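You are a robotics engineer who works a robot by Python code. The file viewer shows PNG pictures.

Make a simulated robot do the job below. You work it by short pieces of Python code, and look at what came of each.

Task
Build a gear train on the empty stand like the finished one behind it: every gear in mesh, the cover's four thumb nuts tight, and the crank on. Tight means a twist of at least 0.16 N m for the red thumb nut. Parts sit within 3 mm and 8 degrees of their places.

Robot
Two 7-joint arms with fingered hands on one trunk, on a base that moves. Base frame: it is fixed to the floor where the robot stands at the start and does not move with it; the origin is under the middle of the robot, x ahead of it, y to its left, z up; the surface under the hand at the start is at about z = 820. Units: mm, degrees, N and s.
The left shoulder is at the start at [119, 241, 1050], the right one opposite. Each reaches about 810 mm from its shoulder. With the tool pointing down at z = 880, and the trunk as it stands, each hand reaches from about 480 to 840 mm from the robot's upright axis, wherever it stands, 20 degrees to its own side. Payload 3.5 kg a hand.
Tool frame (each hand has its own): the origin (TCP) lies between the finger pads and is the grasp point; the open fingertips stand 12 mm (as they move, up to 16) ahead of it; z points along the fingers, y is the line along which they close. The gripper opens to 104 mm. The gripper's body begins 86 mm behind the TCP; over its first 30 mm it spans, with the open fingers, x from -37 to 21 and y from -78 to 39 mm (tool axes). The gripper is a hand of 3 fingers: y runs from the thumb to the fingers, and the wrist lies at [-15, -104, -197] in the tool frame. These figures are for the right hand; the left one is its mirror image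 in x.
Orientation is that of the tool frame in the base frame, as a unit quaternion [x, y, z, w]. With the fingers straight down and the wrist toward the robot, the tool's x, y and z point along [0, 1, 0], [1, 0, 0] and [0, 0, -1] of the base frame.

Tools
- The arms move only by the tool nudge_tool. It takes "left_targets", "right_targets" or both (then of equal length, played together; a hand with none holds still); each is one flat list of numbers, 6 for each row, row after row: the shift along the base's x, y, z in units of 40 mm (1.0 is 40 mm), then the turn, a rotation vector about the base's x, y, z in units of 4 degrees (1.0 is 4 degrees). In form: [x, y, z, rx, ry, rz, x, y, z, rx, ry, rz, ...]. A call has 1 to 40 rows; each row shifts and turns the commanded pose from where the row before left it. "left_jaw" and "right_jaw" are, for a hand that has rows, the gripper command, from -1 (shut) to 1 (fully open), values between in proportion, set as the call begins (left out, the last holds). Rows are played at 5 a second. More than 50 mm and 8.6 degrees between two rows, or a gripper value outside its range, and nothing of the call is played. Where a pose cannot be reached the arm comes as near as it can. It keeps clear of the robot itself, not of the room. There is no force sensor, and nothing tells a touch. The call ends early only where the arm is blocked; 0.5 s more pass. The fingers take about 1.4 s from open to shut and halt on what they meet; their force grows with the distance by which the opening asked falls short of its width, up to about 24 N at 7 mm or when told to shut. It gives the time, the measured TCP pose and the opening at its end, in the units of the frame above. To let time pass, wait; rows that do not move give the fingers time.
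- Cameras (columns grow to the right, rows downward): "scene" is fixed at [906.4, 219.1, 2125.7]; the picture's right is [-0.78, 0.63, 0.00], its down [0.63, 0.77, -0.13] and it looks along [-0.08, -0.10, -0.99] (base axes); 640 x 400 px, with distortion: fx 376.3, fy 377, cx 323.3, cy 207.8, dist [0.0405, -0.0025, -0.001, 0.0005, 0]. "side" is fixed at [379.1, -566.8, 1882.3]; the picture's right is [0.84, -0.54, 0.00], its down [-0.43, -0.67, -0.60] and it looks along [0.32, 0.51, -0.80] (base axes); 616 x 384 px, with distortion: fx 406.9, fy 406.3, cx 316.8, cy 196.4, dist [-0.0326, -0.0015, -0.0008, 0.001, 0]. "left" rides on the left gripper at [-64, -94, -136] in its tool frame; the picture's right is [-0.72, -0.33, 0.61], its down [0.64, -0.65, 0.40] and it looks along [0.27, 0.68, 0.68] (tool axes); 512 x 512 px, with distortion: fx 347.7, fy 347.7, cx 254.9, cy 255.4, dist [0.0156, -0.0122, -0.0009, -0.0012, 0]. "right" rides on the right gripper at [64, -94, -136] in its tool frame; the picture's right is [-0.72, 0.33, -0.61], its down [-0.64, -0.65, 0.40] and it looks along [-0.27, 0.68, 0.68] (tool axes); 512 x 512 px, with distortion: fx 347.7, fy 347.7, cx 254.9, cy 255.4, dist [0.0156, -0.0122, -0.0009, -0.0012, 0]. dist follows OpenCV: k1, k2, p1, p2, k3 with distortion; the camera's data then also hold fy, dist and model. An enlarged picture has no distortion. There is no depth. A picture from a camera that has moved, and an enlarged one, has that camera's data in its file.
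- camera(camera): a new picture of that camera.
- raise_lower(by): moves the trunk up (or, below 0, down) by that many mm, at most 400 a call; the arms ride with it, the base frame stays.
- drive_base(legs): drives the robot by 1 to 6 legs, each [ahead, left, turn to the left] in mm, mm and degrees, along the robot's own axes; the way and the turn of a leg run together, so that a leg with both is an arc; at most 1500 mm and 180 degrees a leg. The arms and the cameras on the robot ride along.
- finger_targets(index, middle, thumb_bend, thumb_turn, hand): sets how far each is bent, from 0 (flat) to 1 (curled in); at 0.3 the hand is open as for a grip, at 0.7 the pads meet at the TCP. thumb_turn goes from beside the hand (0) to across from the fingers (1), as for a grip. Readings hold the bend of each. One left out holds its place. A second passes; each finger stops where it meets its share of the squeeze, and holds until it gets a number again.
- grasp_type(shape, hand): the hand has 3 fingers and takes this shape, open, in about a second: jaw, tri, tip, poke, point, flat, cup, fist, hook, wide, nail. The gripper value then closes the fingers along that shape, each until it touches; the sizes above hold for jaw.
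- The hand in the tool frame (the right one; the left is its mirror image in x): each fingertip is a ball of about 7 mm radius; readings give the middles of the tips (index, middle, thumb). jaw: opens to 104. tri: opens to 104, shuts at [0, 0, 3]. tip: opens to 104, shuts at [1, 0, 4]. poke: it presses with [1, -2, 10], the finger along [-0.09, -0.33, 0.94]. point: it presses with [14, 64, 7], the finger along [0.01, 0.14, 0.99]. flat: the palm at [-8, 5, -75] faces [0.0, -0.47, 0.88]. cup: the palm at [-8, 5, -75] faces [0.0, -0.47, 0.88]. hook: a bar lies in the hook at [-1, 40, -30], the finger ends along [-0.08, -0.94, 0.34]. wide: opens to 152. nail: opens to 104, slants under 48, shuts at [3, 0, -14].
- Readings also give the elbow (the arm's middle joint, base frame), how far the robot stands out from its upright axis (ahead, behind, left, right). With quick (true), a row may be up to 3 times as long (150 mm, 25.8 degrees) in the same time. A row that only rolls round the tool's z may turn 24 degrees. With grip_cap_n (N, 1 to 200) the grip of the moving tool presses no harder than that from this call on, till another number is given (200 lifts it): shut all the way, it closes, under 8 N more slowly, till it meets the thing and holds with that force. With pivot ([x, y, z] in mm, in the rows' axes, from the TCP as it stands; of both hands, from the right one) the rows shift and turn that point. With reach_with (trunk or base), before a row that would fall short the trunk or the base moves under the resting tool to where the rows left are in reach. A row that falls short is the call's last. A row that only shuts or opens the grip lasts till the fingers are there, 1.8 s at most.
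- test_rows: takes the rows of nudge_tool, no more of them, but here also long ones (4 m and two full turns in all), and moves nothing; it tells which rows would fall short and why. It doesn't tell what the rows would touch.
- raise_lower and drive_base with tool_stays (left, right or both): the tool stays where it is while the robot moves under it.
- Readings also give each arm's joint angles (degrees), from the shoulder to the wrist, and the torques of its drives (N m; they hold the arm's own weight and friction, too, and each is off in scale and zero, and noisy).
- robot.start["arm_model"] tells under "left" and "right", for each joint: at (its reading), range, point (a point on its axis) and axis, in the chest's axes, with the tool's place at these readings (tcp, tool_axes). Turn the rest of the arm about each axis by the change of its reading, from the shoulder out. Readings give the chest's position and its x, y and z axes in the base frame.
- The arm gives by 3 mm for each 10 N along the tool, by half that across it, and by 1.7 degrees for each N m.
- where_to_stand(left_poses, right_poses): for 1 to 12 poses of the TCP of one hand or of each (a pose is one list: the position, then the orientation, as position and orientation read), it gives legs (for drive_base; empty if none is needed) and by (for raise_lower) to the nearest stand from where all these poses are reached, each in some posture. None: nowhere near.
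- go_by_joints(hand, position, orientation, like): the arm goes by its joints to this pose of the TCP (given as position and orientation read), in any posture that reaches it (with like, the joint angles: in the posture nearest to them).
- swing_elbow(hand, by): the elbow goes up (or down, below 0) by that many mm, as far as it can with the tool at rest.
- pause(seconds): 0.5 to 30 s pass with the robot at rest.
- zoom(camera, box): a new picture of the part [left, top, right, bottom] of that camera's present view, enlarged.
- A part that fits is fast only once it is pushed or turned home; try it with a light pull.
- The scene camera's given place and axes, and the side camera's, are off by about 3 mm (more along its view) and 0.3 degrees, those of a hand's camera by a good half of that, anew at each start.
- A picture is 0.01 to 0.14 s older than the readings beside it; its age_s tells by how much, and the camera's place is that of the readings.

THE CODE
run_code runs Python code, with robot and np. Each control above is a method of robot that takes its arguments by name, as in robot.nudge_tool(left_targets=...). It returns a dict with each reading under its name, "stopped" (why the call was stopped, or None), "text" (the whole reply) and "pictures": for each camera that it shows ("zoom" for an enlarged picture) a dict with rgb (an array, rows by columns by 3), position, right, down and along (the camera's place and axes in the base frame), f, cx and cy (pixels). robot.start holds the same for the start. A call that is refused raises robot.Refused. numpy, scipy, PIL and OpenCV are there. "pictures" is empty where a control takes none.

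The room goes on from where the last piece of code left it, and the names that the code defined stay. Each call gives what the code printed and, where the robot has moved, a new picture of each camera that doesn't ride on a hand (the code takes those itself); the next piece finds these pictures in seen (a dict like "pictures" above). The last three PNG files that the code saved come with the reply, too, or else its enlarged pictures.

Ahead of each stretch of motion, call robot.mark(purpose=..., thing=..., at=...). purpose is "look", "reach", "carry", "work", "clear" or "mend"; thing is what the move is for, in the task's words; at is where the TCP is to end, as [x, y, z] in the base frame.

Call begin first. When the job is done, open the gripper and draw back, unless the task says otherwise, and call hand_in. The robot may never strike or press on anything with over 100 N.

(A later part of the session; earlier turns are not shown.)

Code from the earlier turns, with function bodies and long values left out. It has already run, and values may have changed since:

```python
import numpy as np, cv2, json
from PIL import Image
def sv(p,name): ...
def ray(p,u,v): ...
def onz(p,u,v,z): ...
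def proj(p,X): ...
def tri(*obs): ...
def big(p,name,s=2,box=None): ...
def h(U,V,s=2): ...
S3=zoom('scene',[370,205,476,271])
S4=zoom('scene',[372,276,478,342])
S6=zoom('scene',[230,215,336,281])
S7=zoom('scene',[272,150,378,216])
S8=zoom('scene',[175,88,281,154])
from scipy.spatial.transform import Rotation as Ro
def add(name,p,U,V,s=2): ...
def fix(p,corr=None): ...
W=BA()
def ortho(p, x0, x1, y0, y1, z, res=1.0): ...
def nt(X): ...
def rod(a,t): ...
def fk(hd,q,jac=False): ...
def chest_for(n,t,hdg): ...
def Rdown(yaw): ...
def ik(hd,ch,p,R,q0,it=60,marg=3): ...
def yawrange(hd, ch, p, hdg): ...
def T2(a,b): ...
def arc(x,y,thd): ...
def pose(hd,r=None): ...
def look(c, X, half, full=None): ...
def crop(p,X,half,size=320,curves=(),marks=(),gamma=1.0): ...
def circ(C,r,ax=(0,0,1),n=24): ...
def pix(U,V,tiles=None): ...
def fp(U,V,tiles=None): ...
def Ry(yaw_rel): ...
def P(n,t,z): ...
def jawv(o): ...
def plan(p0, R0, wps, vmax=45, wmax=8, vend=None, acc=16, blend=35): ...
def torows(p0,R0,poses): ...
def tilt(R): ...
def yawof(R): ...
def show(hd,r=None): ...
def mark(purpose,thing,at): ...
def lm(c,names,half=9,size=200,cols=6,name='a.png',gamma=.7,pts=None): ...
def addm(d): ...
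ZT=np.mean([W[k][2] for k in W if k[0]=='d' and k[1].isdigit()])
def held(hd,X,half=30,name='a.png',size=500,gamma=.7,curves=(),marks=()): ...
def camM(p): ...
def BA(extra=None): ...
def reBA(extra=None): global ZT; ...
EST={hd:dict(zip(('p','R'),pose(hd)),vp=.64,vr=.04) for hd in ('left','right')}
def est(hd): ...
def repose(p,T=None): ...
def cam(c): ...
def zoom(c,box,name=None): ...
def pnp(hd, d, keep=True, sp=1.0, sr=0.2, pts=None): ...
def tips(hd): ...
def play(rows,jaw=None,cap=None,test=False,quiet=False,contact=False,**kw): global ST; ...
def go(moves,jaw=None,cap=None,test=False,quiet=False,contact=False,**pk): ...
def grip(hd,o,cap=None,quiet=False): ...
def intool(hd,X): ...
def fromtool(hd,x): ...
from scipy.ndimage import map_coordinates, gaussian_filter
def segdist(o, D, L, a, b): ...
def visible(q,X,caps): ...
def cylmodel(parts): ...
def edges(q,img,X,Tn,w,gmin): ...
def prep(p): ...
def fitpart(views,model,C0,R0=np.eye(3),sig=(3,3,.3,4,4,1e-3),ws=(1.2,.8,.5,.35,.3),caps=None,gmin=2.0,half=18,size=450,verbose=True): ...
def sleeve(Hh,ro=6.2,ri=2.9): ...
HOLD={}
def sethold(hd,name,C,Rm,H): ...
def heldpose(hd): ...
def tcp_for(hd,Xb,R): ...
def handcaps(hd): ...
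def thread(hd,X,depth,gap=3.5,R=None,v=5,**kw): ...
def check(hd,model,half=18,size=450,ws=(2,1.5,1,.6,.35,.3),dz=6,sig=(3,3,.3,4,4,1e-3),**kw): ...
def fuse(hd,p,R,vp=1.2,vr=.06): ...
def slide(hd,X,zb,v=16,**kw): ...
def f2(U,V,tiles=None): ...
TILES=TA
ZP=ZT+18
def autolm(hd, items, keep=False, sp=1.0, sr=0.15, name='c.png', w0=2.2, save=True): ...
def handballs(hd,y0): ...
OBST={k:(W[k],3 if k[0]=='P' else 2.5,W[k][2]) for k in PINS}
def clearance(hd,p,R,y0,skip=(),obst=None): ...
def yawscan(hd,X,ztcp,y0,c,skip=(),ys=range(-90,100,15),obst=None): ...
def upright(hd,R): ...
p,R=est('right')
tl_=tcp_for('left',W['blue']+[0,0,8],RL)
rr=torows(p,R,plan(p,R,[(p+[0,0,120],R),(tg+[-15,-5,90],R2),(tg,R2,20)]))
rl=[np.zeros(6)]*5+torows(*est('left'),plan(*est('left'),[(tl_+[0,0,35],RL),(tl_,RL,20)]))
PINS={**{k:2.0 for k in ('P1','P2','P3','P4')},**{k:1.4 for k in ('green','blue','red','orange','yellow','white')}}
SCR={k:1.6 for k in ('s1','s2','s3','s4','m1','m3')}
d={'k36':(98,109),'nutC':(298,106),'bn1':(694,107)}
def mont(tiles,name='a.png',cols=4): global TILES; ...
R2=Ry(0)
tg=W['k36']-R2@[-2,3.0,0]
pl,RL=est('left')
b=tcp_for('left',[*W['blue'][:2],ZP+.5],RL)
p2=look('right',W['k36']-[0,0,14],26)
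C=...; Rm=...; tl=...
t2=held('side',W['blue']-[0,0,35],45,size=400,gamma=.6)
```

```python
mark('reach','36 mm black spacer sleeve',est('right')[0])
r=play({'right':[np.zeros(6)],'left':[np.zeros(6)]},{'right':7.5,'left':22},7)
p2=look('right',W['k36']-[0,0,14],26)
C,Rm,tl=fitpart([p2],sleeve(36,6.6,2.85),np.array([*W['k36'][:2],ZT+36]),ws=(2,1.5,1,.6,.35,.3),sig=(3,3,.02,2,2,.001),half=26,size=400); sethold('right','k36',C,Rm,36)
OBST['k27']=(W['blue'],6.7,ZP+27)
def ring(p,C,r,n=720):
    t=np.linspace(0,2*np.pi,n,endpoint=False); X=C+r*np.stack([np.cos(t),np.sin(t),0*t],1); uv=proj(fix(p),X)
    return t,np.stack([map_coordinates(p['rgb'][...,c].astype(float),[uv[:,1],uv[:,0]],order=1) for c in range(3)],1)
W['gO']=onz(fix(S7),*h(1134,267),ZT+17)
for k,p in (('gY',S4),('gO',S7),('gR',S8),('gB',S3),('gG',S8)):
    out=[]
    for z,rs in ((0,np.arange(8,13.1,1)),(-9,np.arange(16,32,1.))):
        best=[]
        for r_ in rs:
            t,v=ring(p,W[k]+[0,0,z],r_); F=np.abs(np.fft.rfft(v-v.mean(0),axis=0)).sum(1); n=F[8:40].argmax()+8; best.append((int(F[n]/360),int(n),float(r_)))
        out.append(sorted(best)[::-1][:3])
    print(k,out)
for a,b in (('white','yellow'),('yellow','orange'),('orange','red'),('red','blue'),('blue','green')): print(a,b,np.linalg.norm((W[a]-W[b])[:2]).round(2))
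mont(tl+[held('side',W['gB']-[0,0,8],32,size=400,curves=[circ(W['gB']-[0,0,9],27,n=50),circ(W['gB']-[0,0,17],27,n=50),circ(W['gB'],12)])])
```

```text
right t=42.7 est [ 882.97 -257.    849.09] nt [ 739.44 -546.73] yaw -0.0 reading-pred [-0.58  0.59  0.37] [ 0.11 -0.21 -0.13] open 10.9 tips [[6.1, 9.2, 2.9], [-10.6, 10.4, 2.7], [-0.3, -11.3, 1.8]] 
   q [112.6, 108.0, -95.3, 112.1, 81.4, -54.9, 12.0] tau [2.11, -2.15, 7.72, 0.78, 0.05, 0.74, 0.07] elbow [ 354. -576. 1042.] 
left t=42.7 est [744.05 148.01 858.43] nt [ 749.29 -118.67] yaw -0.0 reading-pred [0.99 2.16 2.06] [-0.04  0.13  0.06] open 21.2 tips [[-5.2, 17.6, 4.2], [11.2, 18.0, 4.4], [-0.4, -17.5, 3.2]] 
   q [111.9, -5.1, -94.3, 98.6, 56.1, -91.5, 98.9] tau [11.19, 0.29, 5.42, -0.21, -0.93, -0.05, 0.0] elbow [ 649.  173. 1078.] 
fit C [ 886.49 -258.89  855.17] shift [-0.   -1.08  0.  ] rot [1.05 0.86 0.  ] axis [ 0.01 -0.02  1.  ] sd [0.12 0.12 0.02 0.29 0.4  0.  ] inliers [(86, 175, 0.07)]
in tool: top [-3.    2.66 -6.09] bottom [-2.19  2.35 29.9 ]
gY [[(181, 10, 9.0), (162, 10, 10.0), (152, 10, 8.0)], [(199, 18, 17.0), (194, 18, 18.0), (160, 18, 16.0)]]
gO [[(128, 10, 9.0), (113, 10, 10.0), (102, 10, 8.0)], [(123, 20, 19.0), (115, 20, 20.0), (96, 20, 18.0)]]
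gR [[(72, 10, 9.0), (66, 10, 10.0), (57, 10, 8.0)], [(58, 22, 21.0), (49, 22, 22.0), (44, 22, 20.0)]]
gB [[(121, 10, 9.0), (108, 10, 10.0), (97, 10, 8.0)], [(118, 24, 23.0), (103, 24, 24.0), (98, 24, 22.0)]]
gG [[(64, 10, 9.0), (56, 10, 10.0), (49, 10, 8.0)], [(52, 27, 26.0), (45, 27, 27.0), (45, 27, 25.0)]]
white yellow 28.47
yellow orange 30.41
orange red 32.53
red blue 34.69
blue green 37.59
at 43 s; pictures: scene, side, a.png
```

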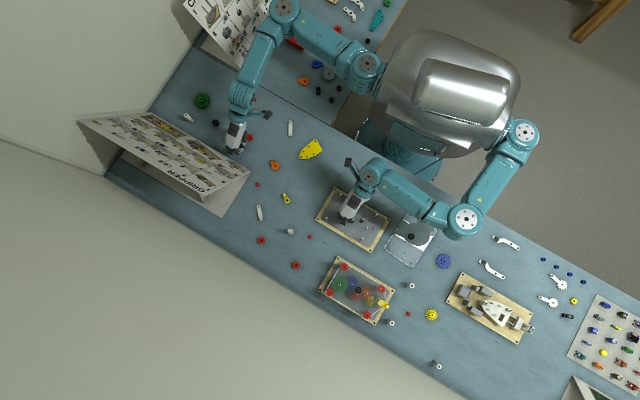

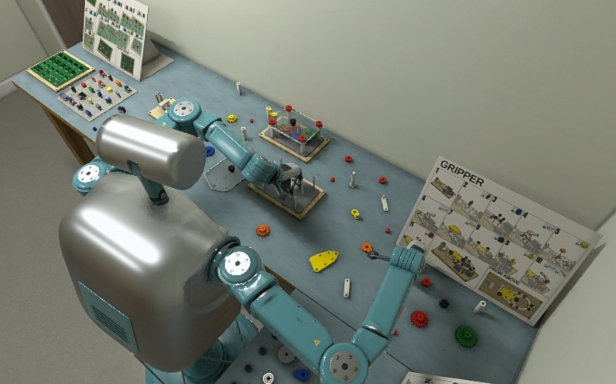

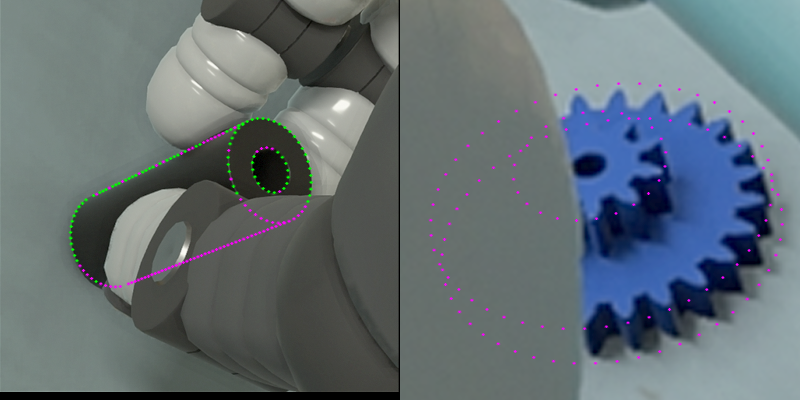

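```python
p,R=est('right'); R2=upright('right',Ry(50)); tg=tcp_for('right',W['green']+[0,0,8],R2)
pl,RL=est('left'); RL2=Ry(0); tl_=W['gY']-RL2@[2.3,1.5,0]; tl_[2]=ZT+45
rr=[np.zeros(6)]*2+torows(p,R,plan(p,R,[(p+[0,0,15],R,12),(p+[-15,0,110],R),(tg+[0,0,40],R2),(tg,R2,20)]))
rl=torows(pl,RL,plan(pl,RL,[(pl+[0,0,125],RL),(P(800,120,985),RL2),(tl_+[0,0,80],RL2),(tl_,RL2,20)]))
r=play({'right':rr,'left':rl},test=True)
mark('carry','36 mm black spacer sleeve',tg)
r=play({'right':rr,'left':rl})
d=autolm('right',{**PINS,**SCR})
C,Rm,tl=check('right',sleeve(36,6.6,2.85),half=26,dz=14,sig=(3,3,.05,4,4,.001))
t2=held('side',C-[0,0,24],34,size=450,gamma=.6,curves=[circ(C,6.7),circ(C-Rm[:,2]*36,6.7)],marks=[W['green']]); mont(tl+[t2])
```

```text
rows 19 every row is in reach
right t=47.0 est [770.16 128.56 933.56] nt [ 767.05 -145.95] yaw 50.0 reading-pred [-0.64  0.46  0.83] [ 0.31 -0.08 -0.06] open 9.1 tips [[6.1, 9.2, 2.9], [-11.2, 9.7, 3.7], [-0.3, -11.3, 1.8]] 
   q [112.1, 55.1, -80.8, 122.9, 83.6, -66.1, 26.3] tau [7.49, -0.42, 7.19, -0.65, -0.05, 0.67, 0.07] elbow [ 607. -491. 1080.] 
left t=47.0 est [742.74 590.75 864.47] nt [901.3  297.16] yaw -0.1 reading-pred [ 0.88 -0.99  2.03] [ 0.09 -0.07 -0.21] open 22.2 tips [[-5.2, 17.6, 4.2], [11.2, 18.0, 4.4], [-0.2, -19.3, 3.8]] 
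   q [105.9, 49.4, -87.6, 85.6, 69.2, -61.0, 35.6] tau [12.4, -0.38, 5.73, 0.03, -0.32, 0.81, -0.07] elbow [ 545.  431. 1055.] 
pnp right shift [ 0.22 -0.01 -0.3   0.09  0.02 -0.06] sd [0.07 0.06 0.1  0.03 0.04 0.02] res mm 0.86 -> p [770.38 128.55 933.26] yaw 49.93 tilt 1.39
fit C [773.99 129.39 939.44] shift [ 0.03 -0.62  0.  ] rot [-0.3   1.95  0.  ] axis [0.03 0.   1.  ] sd [0.12 0.14 0.05 0.35 0.31 0.  ] inliers [(101, 175, 0.073)]
  in tool [-3.24  2.08 -6.09] was [-3.    2.66 -6.09]
at 47 s; pictures: scene, side, c.png, a.png
```

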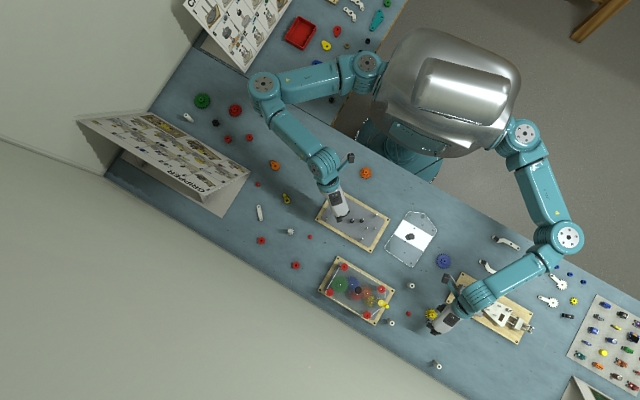

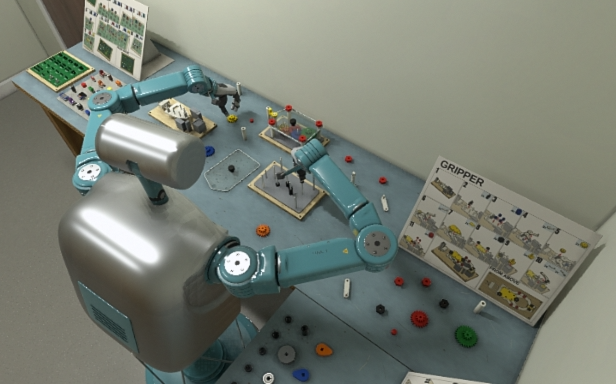

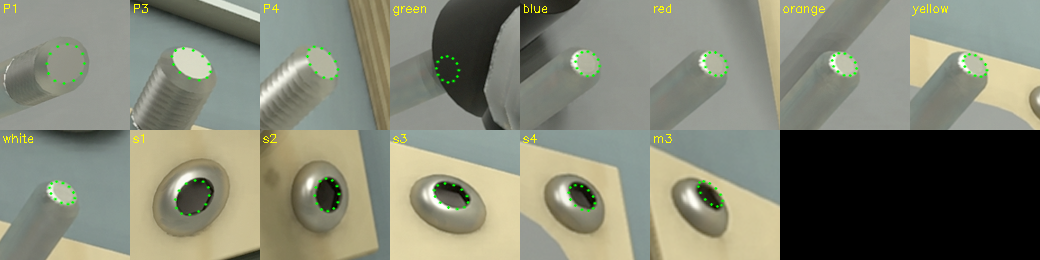

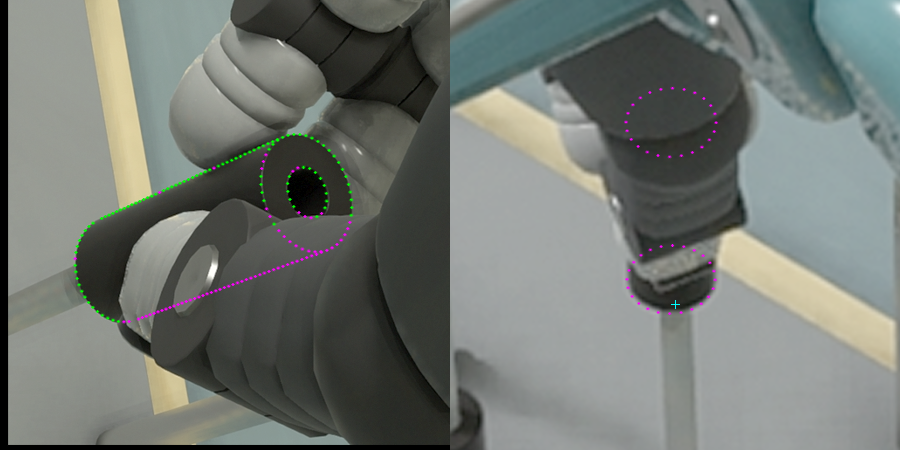

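```python
sethold('right','k36',C,Rm,36); print(C-Rm[:,2]*36-W['green'])
r=thread('right',W['green'],9,R=upright('right',est('right')[1]))
C,Rm,tl=check('right',sleeve(36,6.6,2.85),half=26,dz=14,sig=(3,3,.05,4,4,.001),size=400); sethold('right','k36',C,Rm,36)
def outline(N,z,ph=0):
    m=2; rp=N; rb=rp*np.cos(np.radians(20)); inv=lambda a:np.tan(a)-a
    def ha(r): 
        r=max(r,rb); return (np.pi*m/2-.25)/(2*rp)+inv(np.radians(20))-inv(np.arccos(rb/r))
    Pn=[];Tn=[]
    for k in range(N):
        a=ph+2*np.pi*k/N
        for s in (-1,1):
            for r_ in (rp-1.2,rp,rp+1.2):
                f=lambda r:np.array([r*np.cos(a+s*ha(r)),r*np.sin(a+s*ha(r)),z]); t=f(r_+.05)-f(r_-.05); Pn.append(f(r_)); Tn.append(t/np.linalg.norm(t))
        for aa,r_ in ((a,rp+2),(a+np.pi/N,rp-2.5)): Pn.append([r_*np.cos(aa),r_*np.sin(aa),z]); Tn.append([-np.sin(aa),np.cos(aa),0])
    return ('p',np.array(Pn),np.array(Tn))
NT={'gY':18,'gO':20,'gR':22,'gB':24,'gG':27}
def phase(p,C,N,rs):
    F=0
    for r_ in rs:
        t,v=ring(p,C,r_); tooth=np.median(ring(p,C,N-4.0 if N>10 else 5.2)[1],0); dd=-np.linalg.norm(v-tooth,axis=1); F+=(dd*np.exp(1j*N*t)).sum()
    return np.angle(F)/N
for k,p in (('gY',S4),('gO',S7),('gR',S8),('gB',S3),('gG',S8)):
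    N=NT[k]; a=phase(p,W[k],10,(9,10,11)); b=phase(p,W[k]-[0,0,9],N,(N-1,N,N+1))
    print(k,np.degrees(a).round(1),np.degrees(b).round(1),'pinion teeth vs wheel',[round(float((np.degrees(a-b)+36*j+180/N)%(360/N)-180/N),1) for j in range(10)])
print('shaft pinion',np.degrees(phase(S6,np.array([*W['shaft'][:2],ZT+8]),10,(9,10,11))))
p2=look('left',W['gY']-[0,0,8],28); t2=crop(p2,W['gY']-[0,0,8],28,400,gamma=.8,marks=[W['gY']]); t3=crop(S6,W['shaft']-[0,0,30],20,400)
mont(tl+[t2,t3])
```

```text
in tool: top [-3.24  2.08 -6.09] bottom [-1.35  1.18 29.85]
[-1.05 -0.81  7.61]
right t=48.6 est [770.41 129.28 916.51] nt [ 767.53 -145.37] yaw 50.0 reading-pred [-0.41  0.2   0.46] [-0.01 -0.22  0.01] open 9.1 tips [[6.1, 9.2, 2.9], [-11.2, 9.7, 3.7], [-0.3, -11.3, 1.8]] 
   q [110.1, 55.4, -82.0, 125.3, 78.3, -64.8, 28.3] tau [7.23, -0.31, 7.01, -0.15, -0.12, 0.71, 0.08] elbow [ 608. -488. 1069.] 
fit C [773.8  129.98 922.81] shift [-0.   -0.12  0.  ] rot [ 0.82 -0.16 -0.  ] axis [-0.   -0.01  1.  ] sd [0.13 0.14 0.05 0.36 0.31 0.  ] inliers [(98, 175, 0.069)]
  in tool [-3.28  1.97 -6.09] was [-3.24  2.08 -6.09]
in tool: top [-3.28  1.97 -6.09] bottom [-1.31  1.58 29.85]
gY -14.3 6.0 pinion teeth vs wheel [-0.2, -4.2, -8.2, 7.8, 3.8, -0.2, -4.2, -8.2, 7.8, 3.8]
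gO -6.1 -6.5 pinion teeth vs wheel [0.4, 0.4, 0.4, 0.4, 0.4, 0.4, 0.4, 0.4, 0.4, 0.4]
gR 8.2 1.2 pinion teeth vs wheel [7.1, -6.0, -2.8, 0.5, 3.8, 7.1, -6.0, -2.8, 0.5, 3.8]
gB -2.7 0.2 pinion teeth vs wheel [-2.9, 3.1, -5.9, 0.1, 6.1, -2.9, 3.1, -5.9, 0.1, 6.1]
gG 5.0 -6.1 pinion teeth vs wheel [-2.3, -6.3, 3.1, -0.9, -4.9, 4.4, 0.4, -3.6, 5.7, 1.7]
shaft pinion -15.022566903819074
at 49 s; pictures: scene, side, a.png
```

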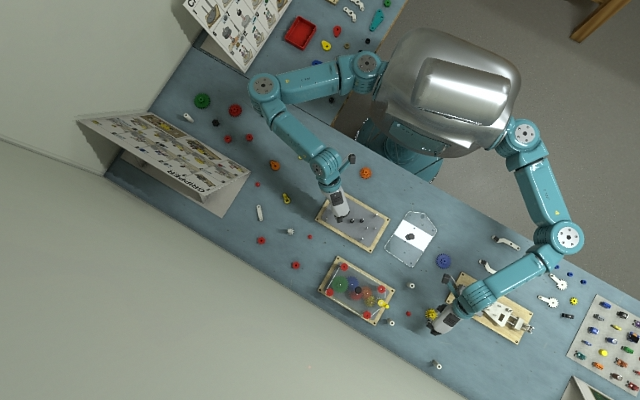

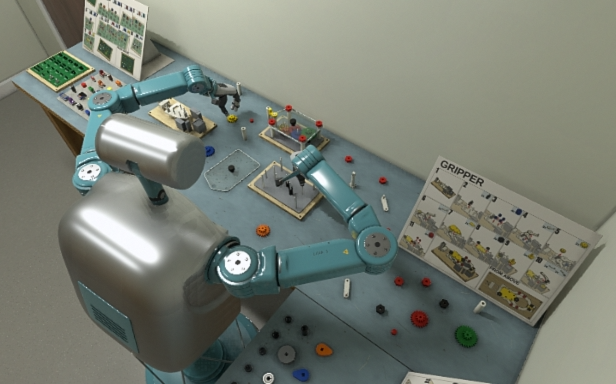

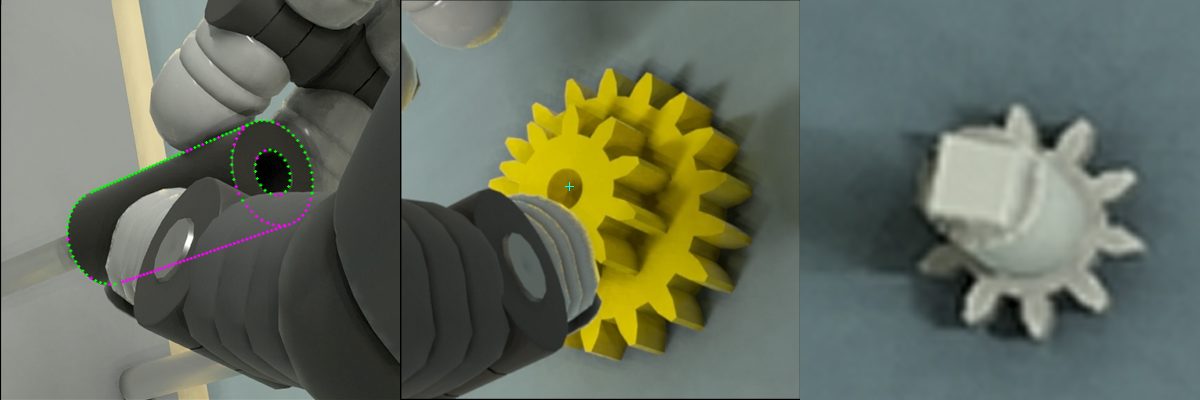

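```python
def Rz(d): return rod([0,0,1],np.radians(d))
def azof(Rm): return np.degrees(np.arctan2(Rm[1,0],Rm[0,0]))
GPH={'gY':-14.1,'gO':-6.3,'gR':116.0,'gB':105.3,'gG':220.8}
GM={k:cylmodel([('c',0,2.9),outline(10,0),outline(N,-9)]) for k,N in NT.items()}
def fitgear(views,k,C0,R0,sig=(3,3,.02,.05,.05,3),ws=(1.2,.8,.5,.35,.3),size=450,**kw):
    return fitpart(views,GM[k],C0,R0,sig=sig,ws=ws,half=NT[k]+8,size=size,gmin=1.2,**kw)
def anchor(hd,C,X):
    # the part known to stand at X was seen at C: shift the hand's estimate
    d=np.array(X)-C; EST[hd]['p']=EST[hd]['p']+d; print('anchor',hd,d)
d=autolm('left',{'gY':2.9,'w1':3.5,'w2':3.5,'k27x':0} if False else {'w1':3.5,'w2':3.5,'m3':1.6,'gs':1.6},name='c.png')
p2=look('left',W['gY']-[0,0,8],28)
C,Rm,tl=fitgear([p2],'gY',np.array([*W['gY'][:2],ZT+17]),Rz(GPH['gY'])); print(azof(Rm),intool('left',C))
X=fromtool('left',[0,0,8]); t2=held('side',X,36,size=450,curves=[circ(T,7,T-fix(cam('side'))['position']) for T in tips('left')],marks=[W['gY']])
mont(tl+[t2])
```

```text
pnp left shift [ 0.7  -1.19  0.66  0.03  0.02 -0.15] sd [0.12 0.15 0.22 0.14 0.14 0.09] res mm 0.02 -> p [743.44 589.56 865.14] yaw -0.21 tilt 0.05
fit C [744.02 594.06 836.17] shift [ 0.79  0.09 -0.  ] rot [-0.    0.    0.29] axis [0. 0. 1.] sd [0.1  0.1  0.02 0.05 0.05 0.33] inliers [(101, 244, 0.1)]
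-13.810165461831861 [ 4.    2.08 28.97]
at 49 s; pictures: c.png, a.png
```

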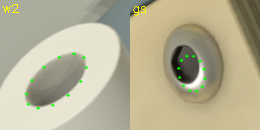

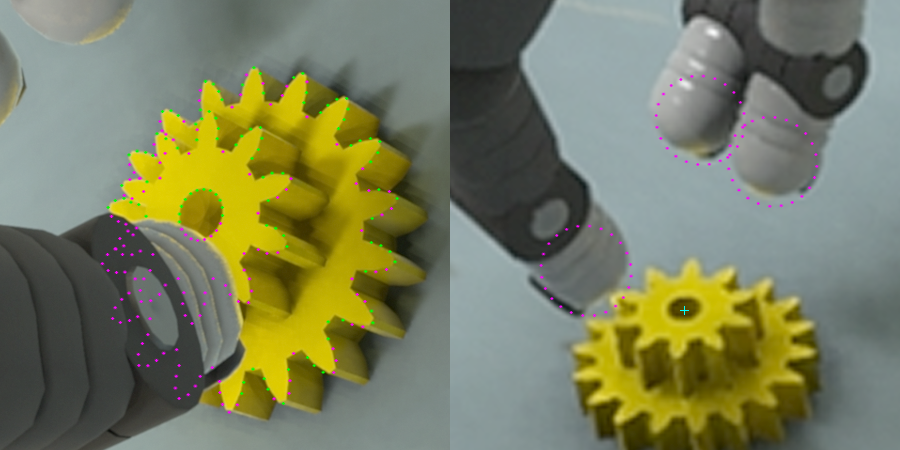

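```python
tl=lm('left','gY w2 gs d10 d11 k27 m3 mK'.split(),cols=6)
```

```text
at 49 s; pictures: a.png
```

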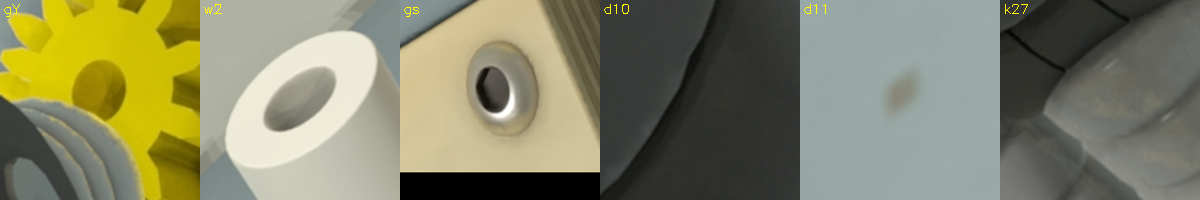

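```python
pnp('left',{'gY':(99,91),'w2':(299,99),'gs':(492,89),'d11':(901,92)},keep=True)
RL=Ry(0); tl_=W['gY']-RL@[2.4,1.3,0]; tl_[2]=ZT+19.0
pr,R=est('right'); b=tcp_for('right',[*W['green'][:2],ZP+.5],R); pl,R0=est('left')
rl=[np.zeros(6)]*2+torows(pl,R0,plan(pl,R0,[(tl_+[0,0,12],RL,10),(tl_,RL,4)],blend=3))
rr=torows(pr,R,plan(pr,R,[(b+[0,0,6],R,16),(b,R,5)]))
mark('carry','36 mm black spacer sleeve',b)
r=play({'right':rr,'left':rl},{'left':31})
p2=look('left',W['gY']-[0,0,6],28)
C,Rm,tl=fitgear([p2],'gY',np.array([*W['gY'][:2],ZT+17]),Rz(GPH['gY']),sig=(3,3,2,.05,.05,3)); print(azof(Rm),intool('left',C))
X=fromtool('left',[0,0,4]); t2=held('side',X,36,size=450,curves=[circ(T,7,T-fix(cam('side'))['position']) for T in tips('left')],marks=[W['gY']])
mont(tl+[t2])
```

```text
pnp left shift [-1.06 -0.18 -0.07  0.27 -0.47  0.  ] sd [0.12 0.1  0.15 0.13 0.17 0.05] res mm 0.31 -> p [742.39 589.38 865.07] yaw -0.21 tilt 0.58
right t=50.5 est [770.42 128.91 867.25] nt [ 767.42 -145.72] yaw 50.0 reading-pred [ 1.29  0.79 -0.37] [-0.01 -0.21  0.01] open 10.6 tips [[6.1, 9.2, 2.9], [-10.3, 9.8, 3.2], [0.9, -11.2, 1.6]] 
   q [105.8, 56.1, -86.6, 126.7, 70.5, -59.8, 30.3] tau [7.86, -0.8, 7.2, 0.38, -0.09, 0.65, 0.06] elbow [ 607. -495. 1052.] 
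!! off [0.56 3.94 0.73]
left t=50.5 est [742.99 593.87 838.1 ] nt [902.62 300.  ] yaw 0.1 reading-pred [0.56 3.94 0.73] [-0.56  0.81  0.11] open 30.0 tips [[-5.4, 22.4, 3.7], [10.8, 23.9, 4.1], [0.9, -23.0, 3.2]] 
   q [105.1, 48.9, -90.4, 84.0, 69.4, -58.0, 35.9] tau [12.69, -0.28, 5.71, 0.44, -0.35, 0.7, 0.0] elbow [ 550.  423. 1047.] 
fit C [743.18 593.75 837.37] shift [-0.05 -0.22  1.2 ] rot [0.   0.   0.72] axis [ 0. -0.  1.] sd [0.62 0.87 1.39 0.05 0.05 0.38] inliers [(71, 244, 0.102)]
-13.375003607058648 [-0.18  0.14  0.73]
at 50 s; pictures: scene, side, a.png
```

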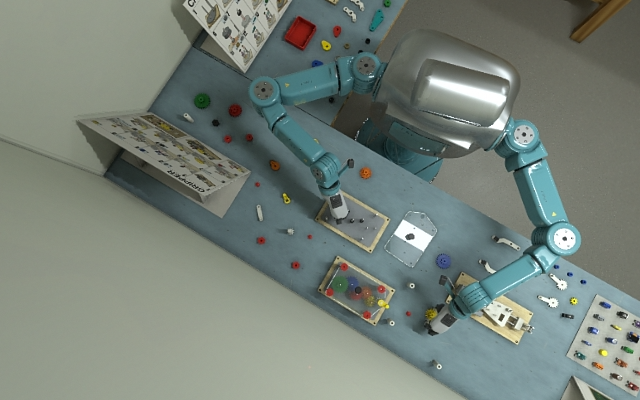

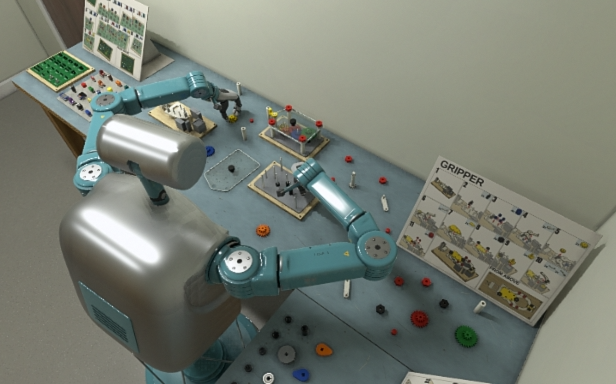

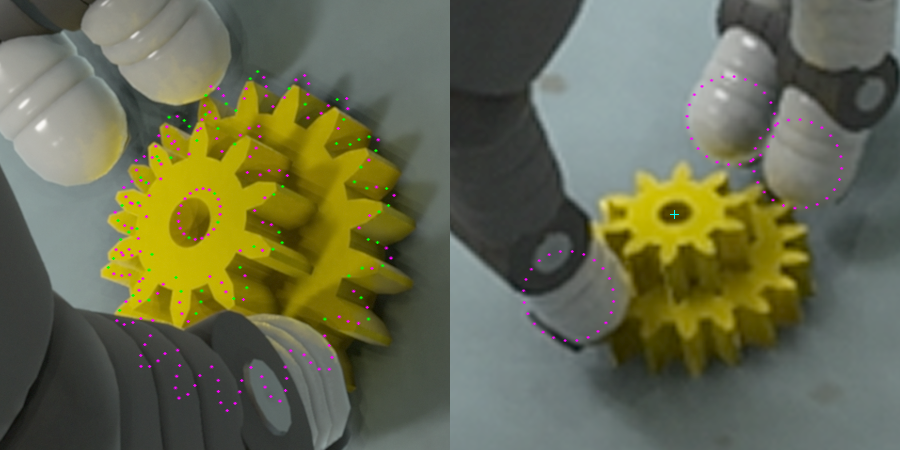

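```python
pk=TILES[0][3]; u,v=pix(189,221)[1:]
reBA(); ZP=ZT+18; OBST.update({k:(W[k],3 if k[0]=='P' else 2.5,W[k][2]) for k in PINS}); OBST['k36']=(W['green'],6.7,ZP+36)
W['gO']=onz(fix(S7),*h(1134,267),ZT+17)
C0=onz(fix(pk),u,v,ZT+17)
C,Rm,tl=fitgear([pk],'gY',C0,Rz(GPH['gY']),sig=(3,3,.02,.05,.05,3)); print(azof(Rm),intool('left',C),C-W['gY'],'tilt',tilt(est('left')[1]),est('left')[1][:,2]*57.3)
anchor('left',C,[*W['gY'][:2],ZT+17])
X=fromtool('left',[0,0,4]); t2=held('side',X,36,size=450,curves=[circ(T,7,T-fix(cam('side'))['position']) for T in tips('left')],marks=[W['gY']])
mont(tl+[t2])
```

```text
rms 0.54 sd red [0.8  0.74 1.37] pose dev max 1.49 worst [('mG', 2.3), ('mK', 2.1), ('mO', 2.1)]
{'scene': array([ 2.36,  0.83,  2.05,  0.09,  0.01, -0.02]), 'side': array([-1.48,  2.04,  4.98,  0.33,  0.15,  0.08]), 'left': array([-0.89,  0.06,  0.4 , -0.11,  0.18,  0.03]), 'right': array([ 1.56,  0.45,  0.14,  0.01, -0.01, -0.07])}
ZT 819.3287269941368 spots 819.3523574810234 red [751.37 187.4  895.99]
fit C [742.38 595.64 836.33] shift [-0.16 -0.03 -0.  ] rot [-0.   0.   0.4] axis [0. 0. 1.] sd [0.08 0.08 0.02 0.05 0.05 0.29] inliers [(133, 244, 0.099)]
-13.695065364350233 [1.88 0.07 1.77] [-0.93  1.38 -0.06] tilt 0.9235912900322353 [ -0.76  -0.52 -57.29]
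anchor left [ 0.93 -1.38  0.  ]
at 50 s; pictures: a.png
```

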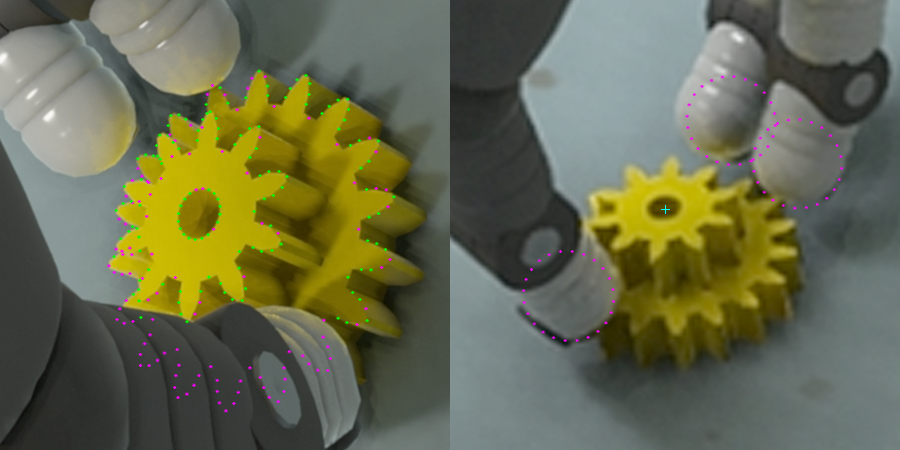

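```python
mark('reach','yellow gear',est('left')[0])
r=play({'right':[np.zeros(6)],'left':[np.zeros(6)]},{'right':22,'left':15},10)
def gearcheck(hd,k,C0,R0,sig=(3,3,.02,2,2,8),ws=(2,1.5,1,.6,.35,.3),extra=(),size=450,**kw):
    p2=look(hd,C0-[0,0,6],NT[k]+9)
    C,Rm,tl=fitgear([p2]+list(extra),k,C0,R0,sig=sig,ws=ws,size=size,**kw); print('   az %.1f'%azof(Rm),'in tool',intool(hd,C)); return C,Rm,tl
C,Rm,tl=gearcheck('left','gY',np.array([*W['gY'][:2],ZT+17]),Rz(-13.7))
t2=held('side',C-[0,0,6],30,size=450,marks=[C]); mont(tl+[t2])
```

```text
right t=51.7 est [770.53 128.91 867.15] nt [ 767.52 -145.75] yaw 50.0 reading-pred [ 1.18  0.79 -0.05] [-0.01 -0.18  0.01] open 22.7 tips [[5.0, 17.1, 3.7], [-10.7, 17.8, 3.1], [-0.1, -18.4, 2.7]] 
   q [105.8, 56.1, -86.6, 126.7, 70.5, -59.8, 30.3] tau [7.48, -0.33, 7.18, 0.36, -0.1, 0.65, 0.07] elbow [ 607. -495. 1052.] 
left t=51.7 est [743.47 593.23 838.2 ] nt [902.85 299.23] yaw 0.1 reading-pred [-0.53  2.71  1.  ] [-0.03  0.05  0.01] open 22.4 tips [[-6.3, 17.8, 4.2], [9.1, 18.9, 4.4], [0.5, -18.8, 2.9]] 
   q [105.1, 48.9, -90.4, 84.0, 69.4, -58.0, 35.9] tau [12.55, 0.09, 5.6, 0.27, -0.31, 0.66, 0.01] elbow [ 550.  423. 1047.] 
fit C [742.92 595.78 836.33] shift [-0.39  1.52 -0.  ] rot [-2.7   0.76  3.07] axis [0.01 0.05 1.  ] sd [0.1  0.09 0.02 0.68 0.71 0.41] inliers [(109, 244, 0.087)]
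   az -10.6 in tool [2.59 0.4  1.85]
at 52 s; pictures: scene, side, a.png
```

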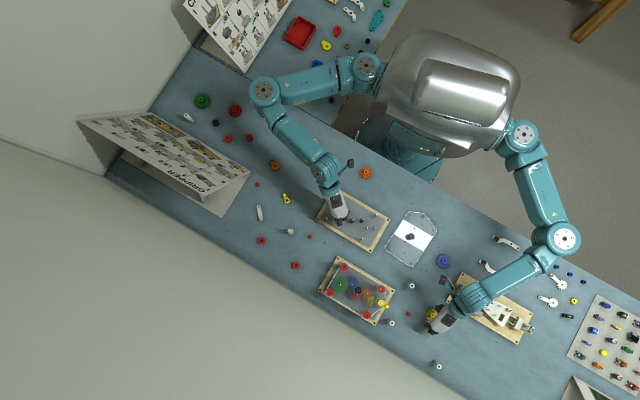

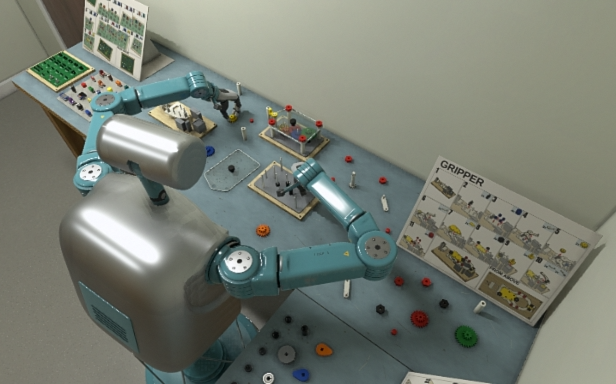

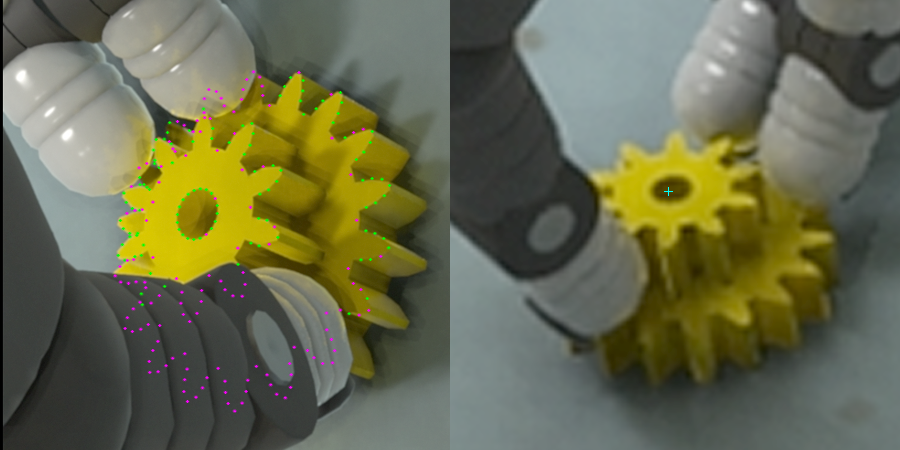

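```python
sethold('left','gY',C,Rm,17)
print('yellow,left'); yawscan('left',W['yellow'],ZP+19.5,23,(2.5,.5),skip=('yellow',),ys=range(-90,80,10))
O2=dict(OBST); O2['gYw']=(W['yellow'],20,ZP+8); O2['gYp']=(W['yellow'],12,ZP+17)
print('shaft,right'); yawscan('right',W['white'],ZP+45,18,(-2,3),skip=('white',),ys=range(-40,110,10),obst=O2)
O2['shaft']=(W['white'],6,ZP+70)
print('orange,left'); yawscan('left',W['orange'],ZP+28.5,23,(2.5,.5),skip=('orange','k9'),ys=range(-60,50,10),obst=O2)
O2['gOw']=(W['orange'],22,ZP+17); O2['gOp']=(W['orange'],12,ZP+26)
print('red,right'); yawscan('right',W['red'],ZP+37.5,23,(-2.5,.5),skip=('red','k18'),ys=range(-40,50,10),obst=O2)
print('blue,left'); yawscan('left',W['blue'],ZP+46.5,23,(2.5,.5),skip=('blue','k27'),ys=range(-40,50,10),obst=O2)
print('green,right'); yawscan('right',W['green'],ZP+55.5,23,(-2.5,.5),skip=('green','k36'),ys=range(-40,80,10),obst=O2)
```

```text
in tool: top [2.59 0.4  1.85] bottom [ 1.97  0.21 18.84]
yellow,left
-90 [(-2.4, 'orange'), (-0.9, 'red')] | -80 [(-3.2, 'white'), (-0.4, 'red')] | -70 [(-8.1, 'white'), (-0.6, 'red')] | -60 [(-9.5, 'white'), (4.4, 'red')] | -50 [(-4.6, 'white'), (10.9, 'red')] | -40 [(0.3, 'white'), (8.2, 'P4')] | -30 [(1.4, 'P4'), (4.3, 'P3')] | -20 [(-5.1, 'P4'), (-3.1, 'P3')] | -10 [(-10.2, 'P4'), (-8.1, 'P3')] | 0 [(-6.2, 'P4'), (-5.8, 'P3')] | 10 [(-4.3, 'P4'), (1.0, 'P3')] | 20 [(-11.2, 'P4'), (4.6, 'k9')] | 30 [(-7.2, 'P4'), (0.4, 'orange')] | 40 [(-4.7, 'orange'), (-1.3, 'P4')] | 50 [(-10.0, 'orange'), (0.2, 'k9')] | 60 [(-8.0, 'orange'), (0.3, 'k9')] | 70 [(-2.7, 'orange'), (1.3, 'k9')] | 
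shaft,right
-40 [(-9.7, 'yellow'), (11.7, 'P4')] | -30 [(-6.6, 'yellow'), (12.0, 'P4')] | -20 [(-2.1, 'yellow'), (10.2, 'P4')] | -10 [(1.9, 'yellow'), (6.8, 'P4')] | 0 [(5.4, 'yellow'), (6.8, 'P4')] | 10 [(4.1, 'P3'), (8.4, 'yellow')] | 20 [(-0.7, 'P3'), (11.4, 'yellow')] | 30 [(-3.1, 'P3'), (14.4, 'yellow')] | 40 [(-1.9, 'P3'), (17.4, 'yellow')] | 50 [(2.2, 'P3'), (20.3, 'yellow')] | 60 [(7.6, 'P3'), (17.3, 'orange')] | 70 [(12.7, 'orange'), (13.1, 'P3')] | 80 [(9.2, 'orange'), (10.0, 'yellow')] | 90 [(5.6, 'yellow'), (7.6, 'orange')] | 100 [(0.9, 'yellow'), (8.4, 'orange')] | 
orange,left
-60 [(-2.6, 'red'), (-0.8, 'P3')] | -50 [(-7.4, 'P3'), (-5.0, 'red')] | -40 [(-9.4, 'red'), (-8.8, 'P3')] | -30 [(-4.0, 'red'), (-3.0, 'P3')] | -20 [(1.3, 'red'), (2.2, 'k18')] | -10 [(4.9, 'k18'), (5.7, 'gYp')] | 0 [(2.6, 'gYp'), (8.4, 'k18')] | 10 [(0.6, 'gYp'), (3.7, 'P4')] | 20 [(0.1, 'yellow'), (0.3, 'gYp')] | 30 [(-4.8, 'yellow'), (0.3, 'gYp')] | 40 [(-9.3, 'yellow'), (0.3, 'gYp')] | 
red,right
-40 [(-4.4, 'orange'), (1.0, 'gOp')] | -30 [(1.1, 'orange'), (1.2, 'gOp')] | -20 [(2.6, 'gOp'), (6.3, 'orange')] | -10 [(5.2, 'gOp'), (10.0, 'gOw')] | 0 [(8.5, 'gOp'), (10.4, 'gOw')] | 10 [(11.6, 'gOw'), (12.0, 'gOp')] | 20 [(11.4, 'k27'), (12.3, 'blue')] | 30 [(6.7, 'blue'), (7.8, 'k27')] | 40 [(0.9, 'blue'), (4.7, 'k27')] | 
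blue,left
-40 [(-9.0, 'green'), (2.9, 'k36')] | -30 [(-2.6, 'green'), (3.3, 'k36')] | -20 [(3.5, 'green'), (5.1, 'k36')] | -10 [(7.9, 'k36'), (9.1, 'green')] | 0 [(11.4, 'k36'), (11.6, 'red')] | 10 [(7.2, 'red'), (15.3, 'k36')] | 20 [(2.2, 'red'), (18.4, 'k18')] | 30 [(-3.3, 'red'), (16.7, 'P1')] | 40 [(-9.1, 'red'), (13.0, 'P1')] | 
green,right
-40 [(-7.7, 'P2'), (1.7, 'blue')] | -30 [(-3.2, 'P2'), (5.5, 'blue')] | -20 [(-5.2, 'P2'), (9.8, 'blue')] | -10 [(-9.4, 'P2'), (14.5, 'blue')] | 0 [(-3.7, 'P2'), (18.2, 'P1')] | 10 [(3.0, 'P2'), (14.9, 'P1')] | 20 [(9.1, 'P2'), (13.5, 'P1')] | 30 [(14.2, 'P1'), (14.5, 'P2')] | 40 [(17.0, 'P1'), (19.0, 'P2')] | 50 [(20.1, 'blue'), (21.1, 'P1')] | 60 [(15.9, 'blue'), (17.4, 'red')] | 70 [(11.3, 'blue'), (14.6, 'red')] |
at 52 s; pictures: none, as the robot has not moved
```

```python
yawscan('left',W['yellow'],ZP+21,21.5,(2.5,.5),skip=('yellow',),ys=range(-40,-29,2))
pr,R=est('right'); R2=Ry(3); tg=W['shaft']-R2@[-2.2,2.8,0]; tg[2]=ZT+88
pl,RL=est('left'); RL2=upright('left',Ry(-34)); tl_=tcp_for('left',W['yellow']+[0,0,12],RL2)
rr=torows(pr,R,plan(pr,R,[(pr+[0,0,100],R),(tg+[-10,0,50],R2),(tg,R2,20)]))
rl=[np.zeros(6)]*1+torows(pl,RL,plan(pl,RL,[(pl+[0,0,15],RL,10),(pl+[-10,-10,125],RL),(tl_+[0,0,45],RL2),(tl_,RL2,20)]))
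r=play({'right':rr,'left':rl},test=True)
mark('carry','yellow gear',tl_)
r=play({'right':rr,'left':rl})
def pins(*ex): return {k:v for k,v in {**PINS,**SCR}.items() if k not in ex}
d=autolm('left',pins('yellow'),sr=.12)
C,Rm,tl=gearcheck('left','gY',*heldpose('left'),sig=(3,3,.02,3,3,5))
t2=held('side',C-[0,0,12],34,size=450,marks=[C,W['yellow']]); mont(tl+[t2])
```

```text
-40 [(0.1, 'white'), (8.2, 'P4')] | -38 [(1.0, 'white'), (6.8, 'P4')] | -36 [(2.0, 'white'), (5.5, 'P4')] | -34 [(3.0, 'white'), (4.2, 'P4')] | -32 [(2.9, 'P4'), (3.9, 'white')] | -30 [(1.6, 'P4'), (4.7, 'P3')] | 
rows 17 every row is in reach
right t=55.5 est [933.72  82.98 907.44] nt [ 904.72 -245.33] yaw 3.0 reading-pred [-1.25  0.83  1.77] [-0.1   0.06 -0.15] open 22.5 tips [[6.1, 18.1, 4.3], [-10.7, 17.8, 3.1], [-0.1, -18.4, 2.7]] 
   q [112.6, 51.6, -88.3, 101.4, 65.5, -73.6, 55.5] tau [9.11, -2.04, 7.64, 0.1, -0.21, 0.51, 0.07] elbow [ 618. -476. 1074.] 
left t=55.5 est [730.65 234.25 927.21] nt [766.57 -33.12] yaw -34.2 reading-pred [-0.04  0.58  1.83] [ 0.12 -0.08 -0.31] open 22.4 tips [[-6.3, 17.8, 4.2], [9.1, 18.9, 4.4], [0.5, -18.8, 2.9]] 
   q [115.8, 20.9, -86.3, 109.7, 70.0, -71.3, 53.3] tau [11.42, 0.4, 5.48, -0.33, -0.76, 0.58, 0.06] elbow [ 624.  308. 1101.] 
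pnp left shift [-0.81  0.5  -0.82 -0.02  0.03 -0.14] sd [0.07 0.06 0.09 0.02 0.05 0.02] res mm 0.36 -> p [729.84 234.76 926.39] yaw -34.29 tilt 2.20
fit C [731.12 237.14 924.64] shift [ 0.22 -0.09 -0.  ] rot [0.44 0.79 0.11] axis [ 0.01 -0.01  1.  ] sd [0.11 0.1  0.02 0.67 0.7  0.44] inliers [(95, 244, 0.078)]
   az -44.9 in tool [2.55 0.64 1.86]
at 55 s; pictures: scene, side, c.png, a.png
```

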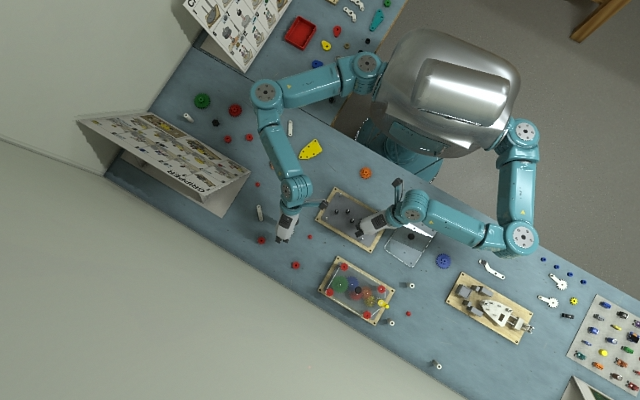

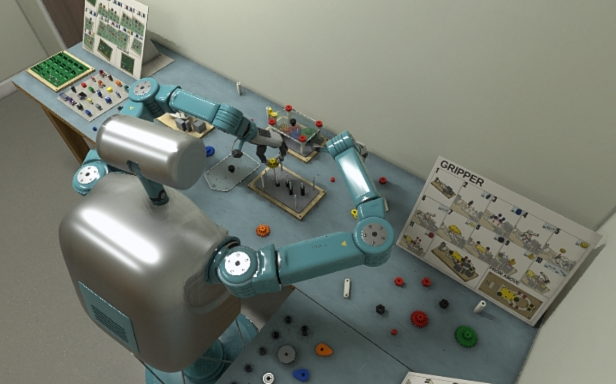

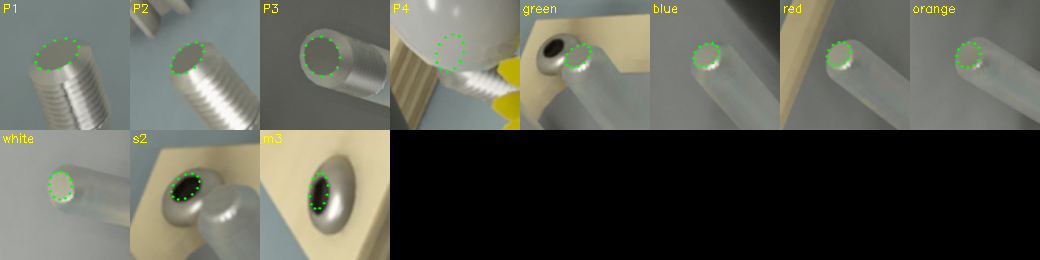

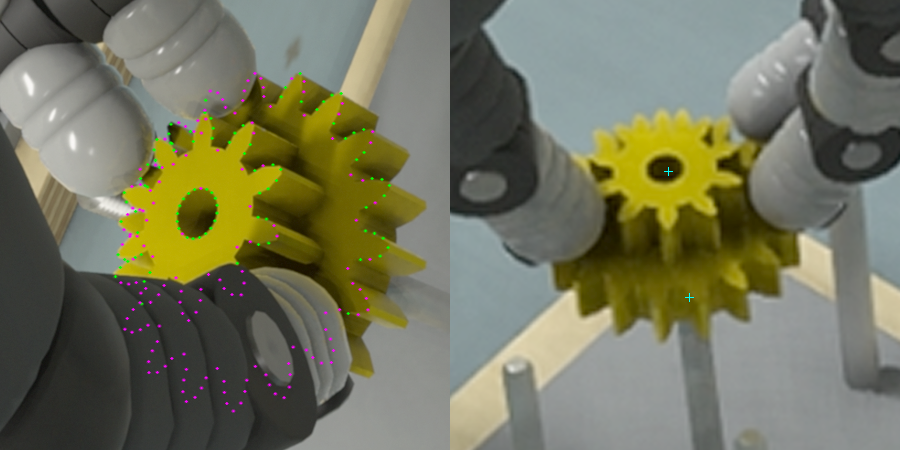

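```python
ps=TILES[1][3]
C,Rm,tl=gearcheck('left','gY',C,Rm,sig=(3,3,.5,3,3,5),extra=[ps],ws=(.8,.6,.35,.3)); sethold('left','gY',C,Rm,17); print(C-Rm[:,2]*17-W['yellow'])
r=thread('left',W['yellow'],10,R=upright('left',est('left')[1]))
C,Rm,tl=gearcheck('left','gY',*heldpose('left'),sig=(3,3,.02,3,3,5),size=400)
t2=held('side',C-[0,0,12],34,size=400,marks=[C,W['yellow']])
t3=held('right',W['shaft']-[0,0,30],45,size=400,marks=[W['shaft']]); mont(tl+[t2,t3]); TS=list(TILES)
tl=lm('right','shaft nutA nutB m1 m2 s2 crankK crankH'.split(),name='b.png')
```

```text
fit C [730.67 237.11 925.3 ] shift [-0.44 -0.03  0.65] rot [-0.22  0.14  0.03] axis [ 0.02 -0.    1.  ] sd [0.17 0.15 0.22 0.59 0.54 0.39] inliers [(100, 244, 0.105), (53, 244, 0.107)]
   az -44.9 in tool [2.44 0.22 1.19]
in tool: top [2.44 0.22 1.19] bottom [ 1.82 -0.26 18.17]
[-1.48  0.19 12.28]
left t=57.1 est [731.08 234.66 904.15] nt [767.11 -32.89] yaw -34.3 reading-pred [1.46 1.45 1.68] [0.17 0.14 0.04] open 22.5 tips [[-6.1, 17.3, 4.1], [9.1, 18.9, 4.4], [0.5, -18.8, 2.9]] 
   q [114.2, 21.4, -88.9, 111.0, 66.2, -68.9, 55.3] tau [11.65, 0.34, 5.56, -0.33, -0.81, 0.49, 0.03] elbow [ 628.  310. 1090.] 
fit C [731.83 236.88 903.06] shift [-0.1  -0.13 -0.  ] rot [-0.32  0.03 -0.05] axis [0.   0.01 1.  ] sd [0.11 0.09 0.02 0.8  0.58 0.43] inliers [(89, 244, 0.081)]
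   az -44.9 in tool [2.29 0.15 1.19]
at 57 s; pictures: scene, side, a.png, b.png
```

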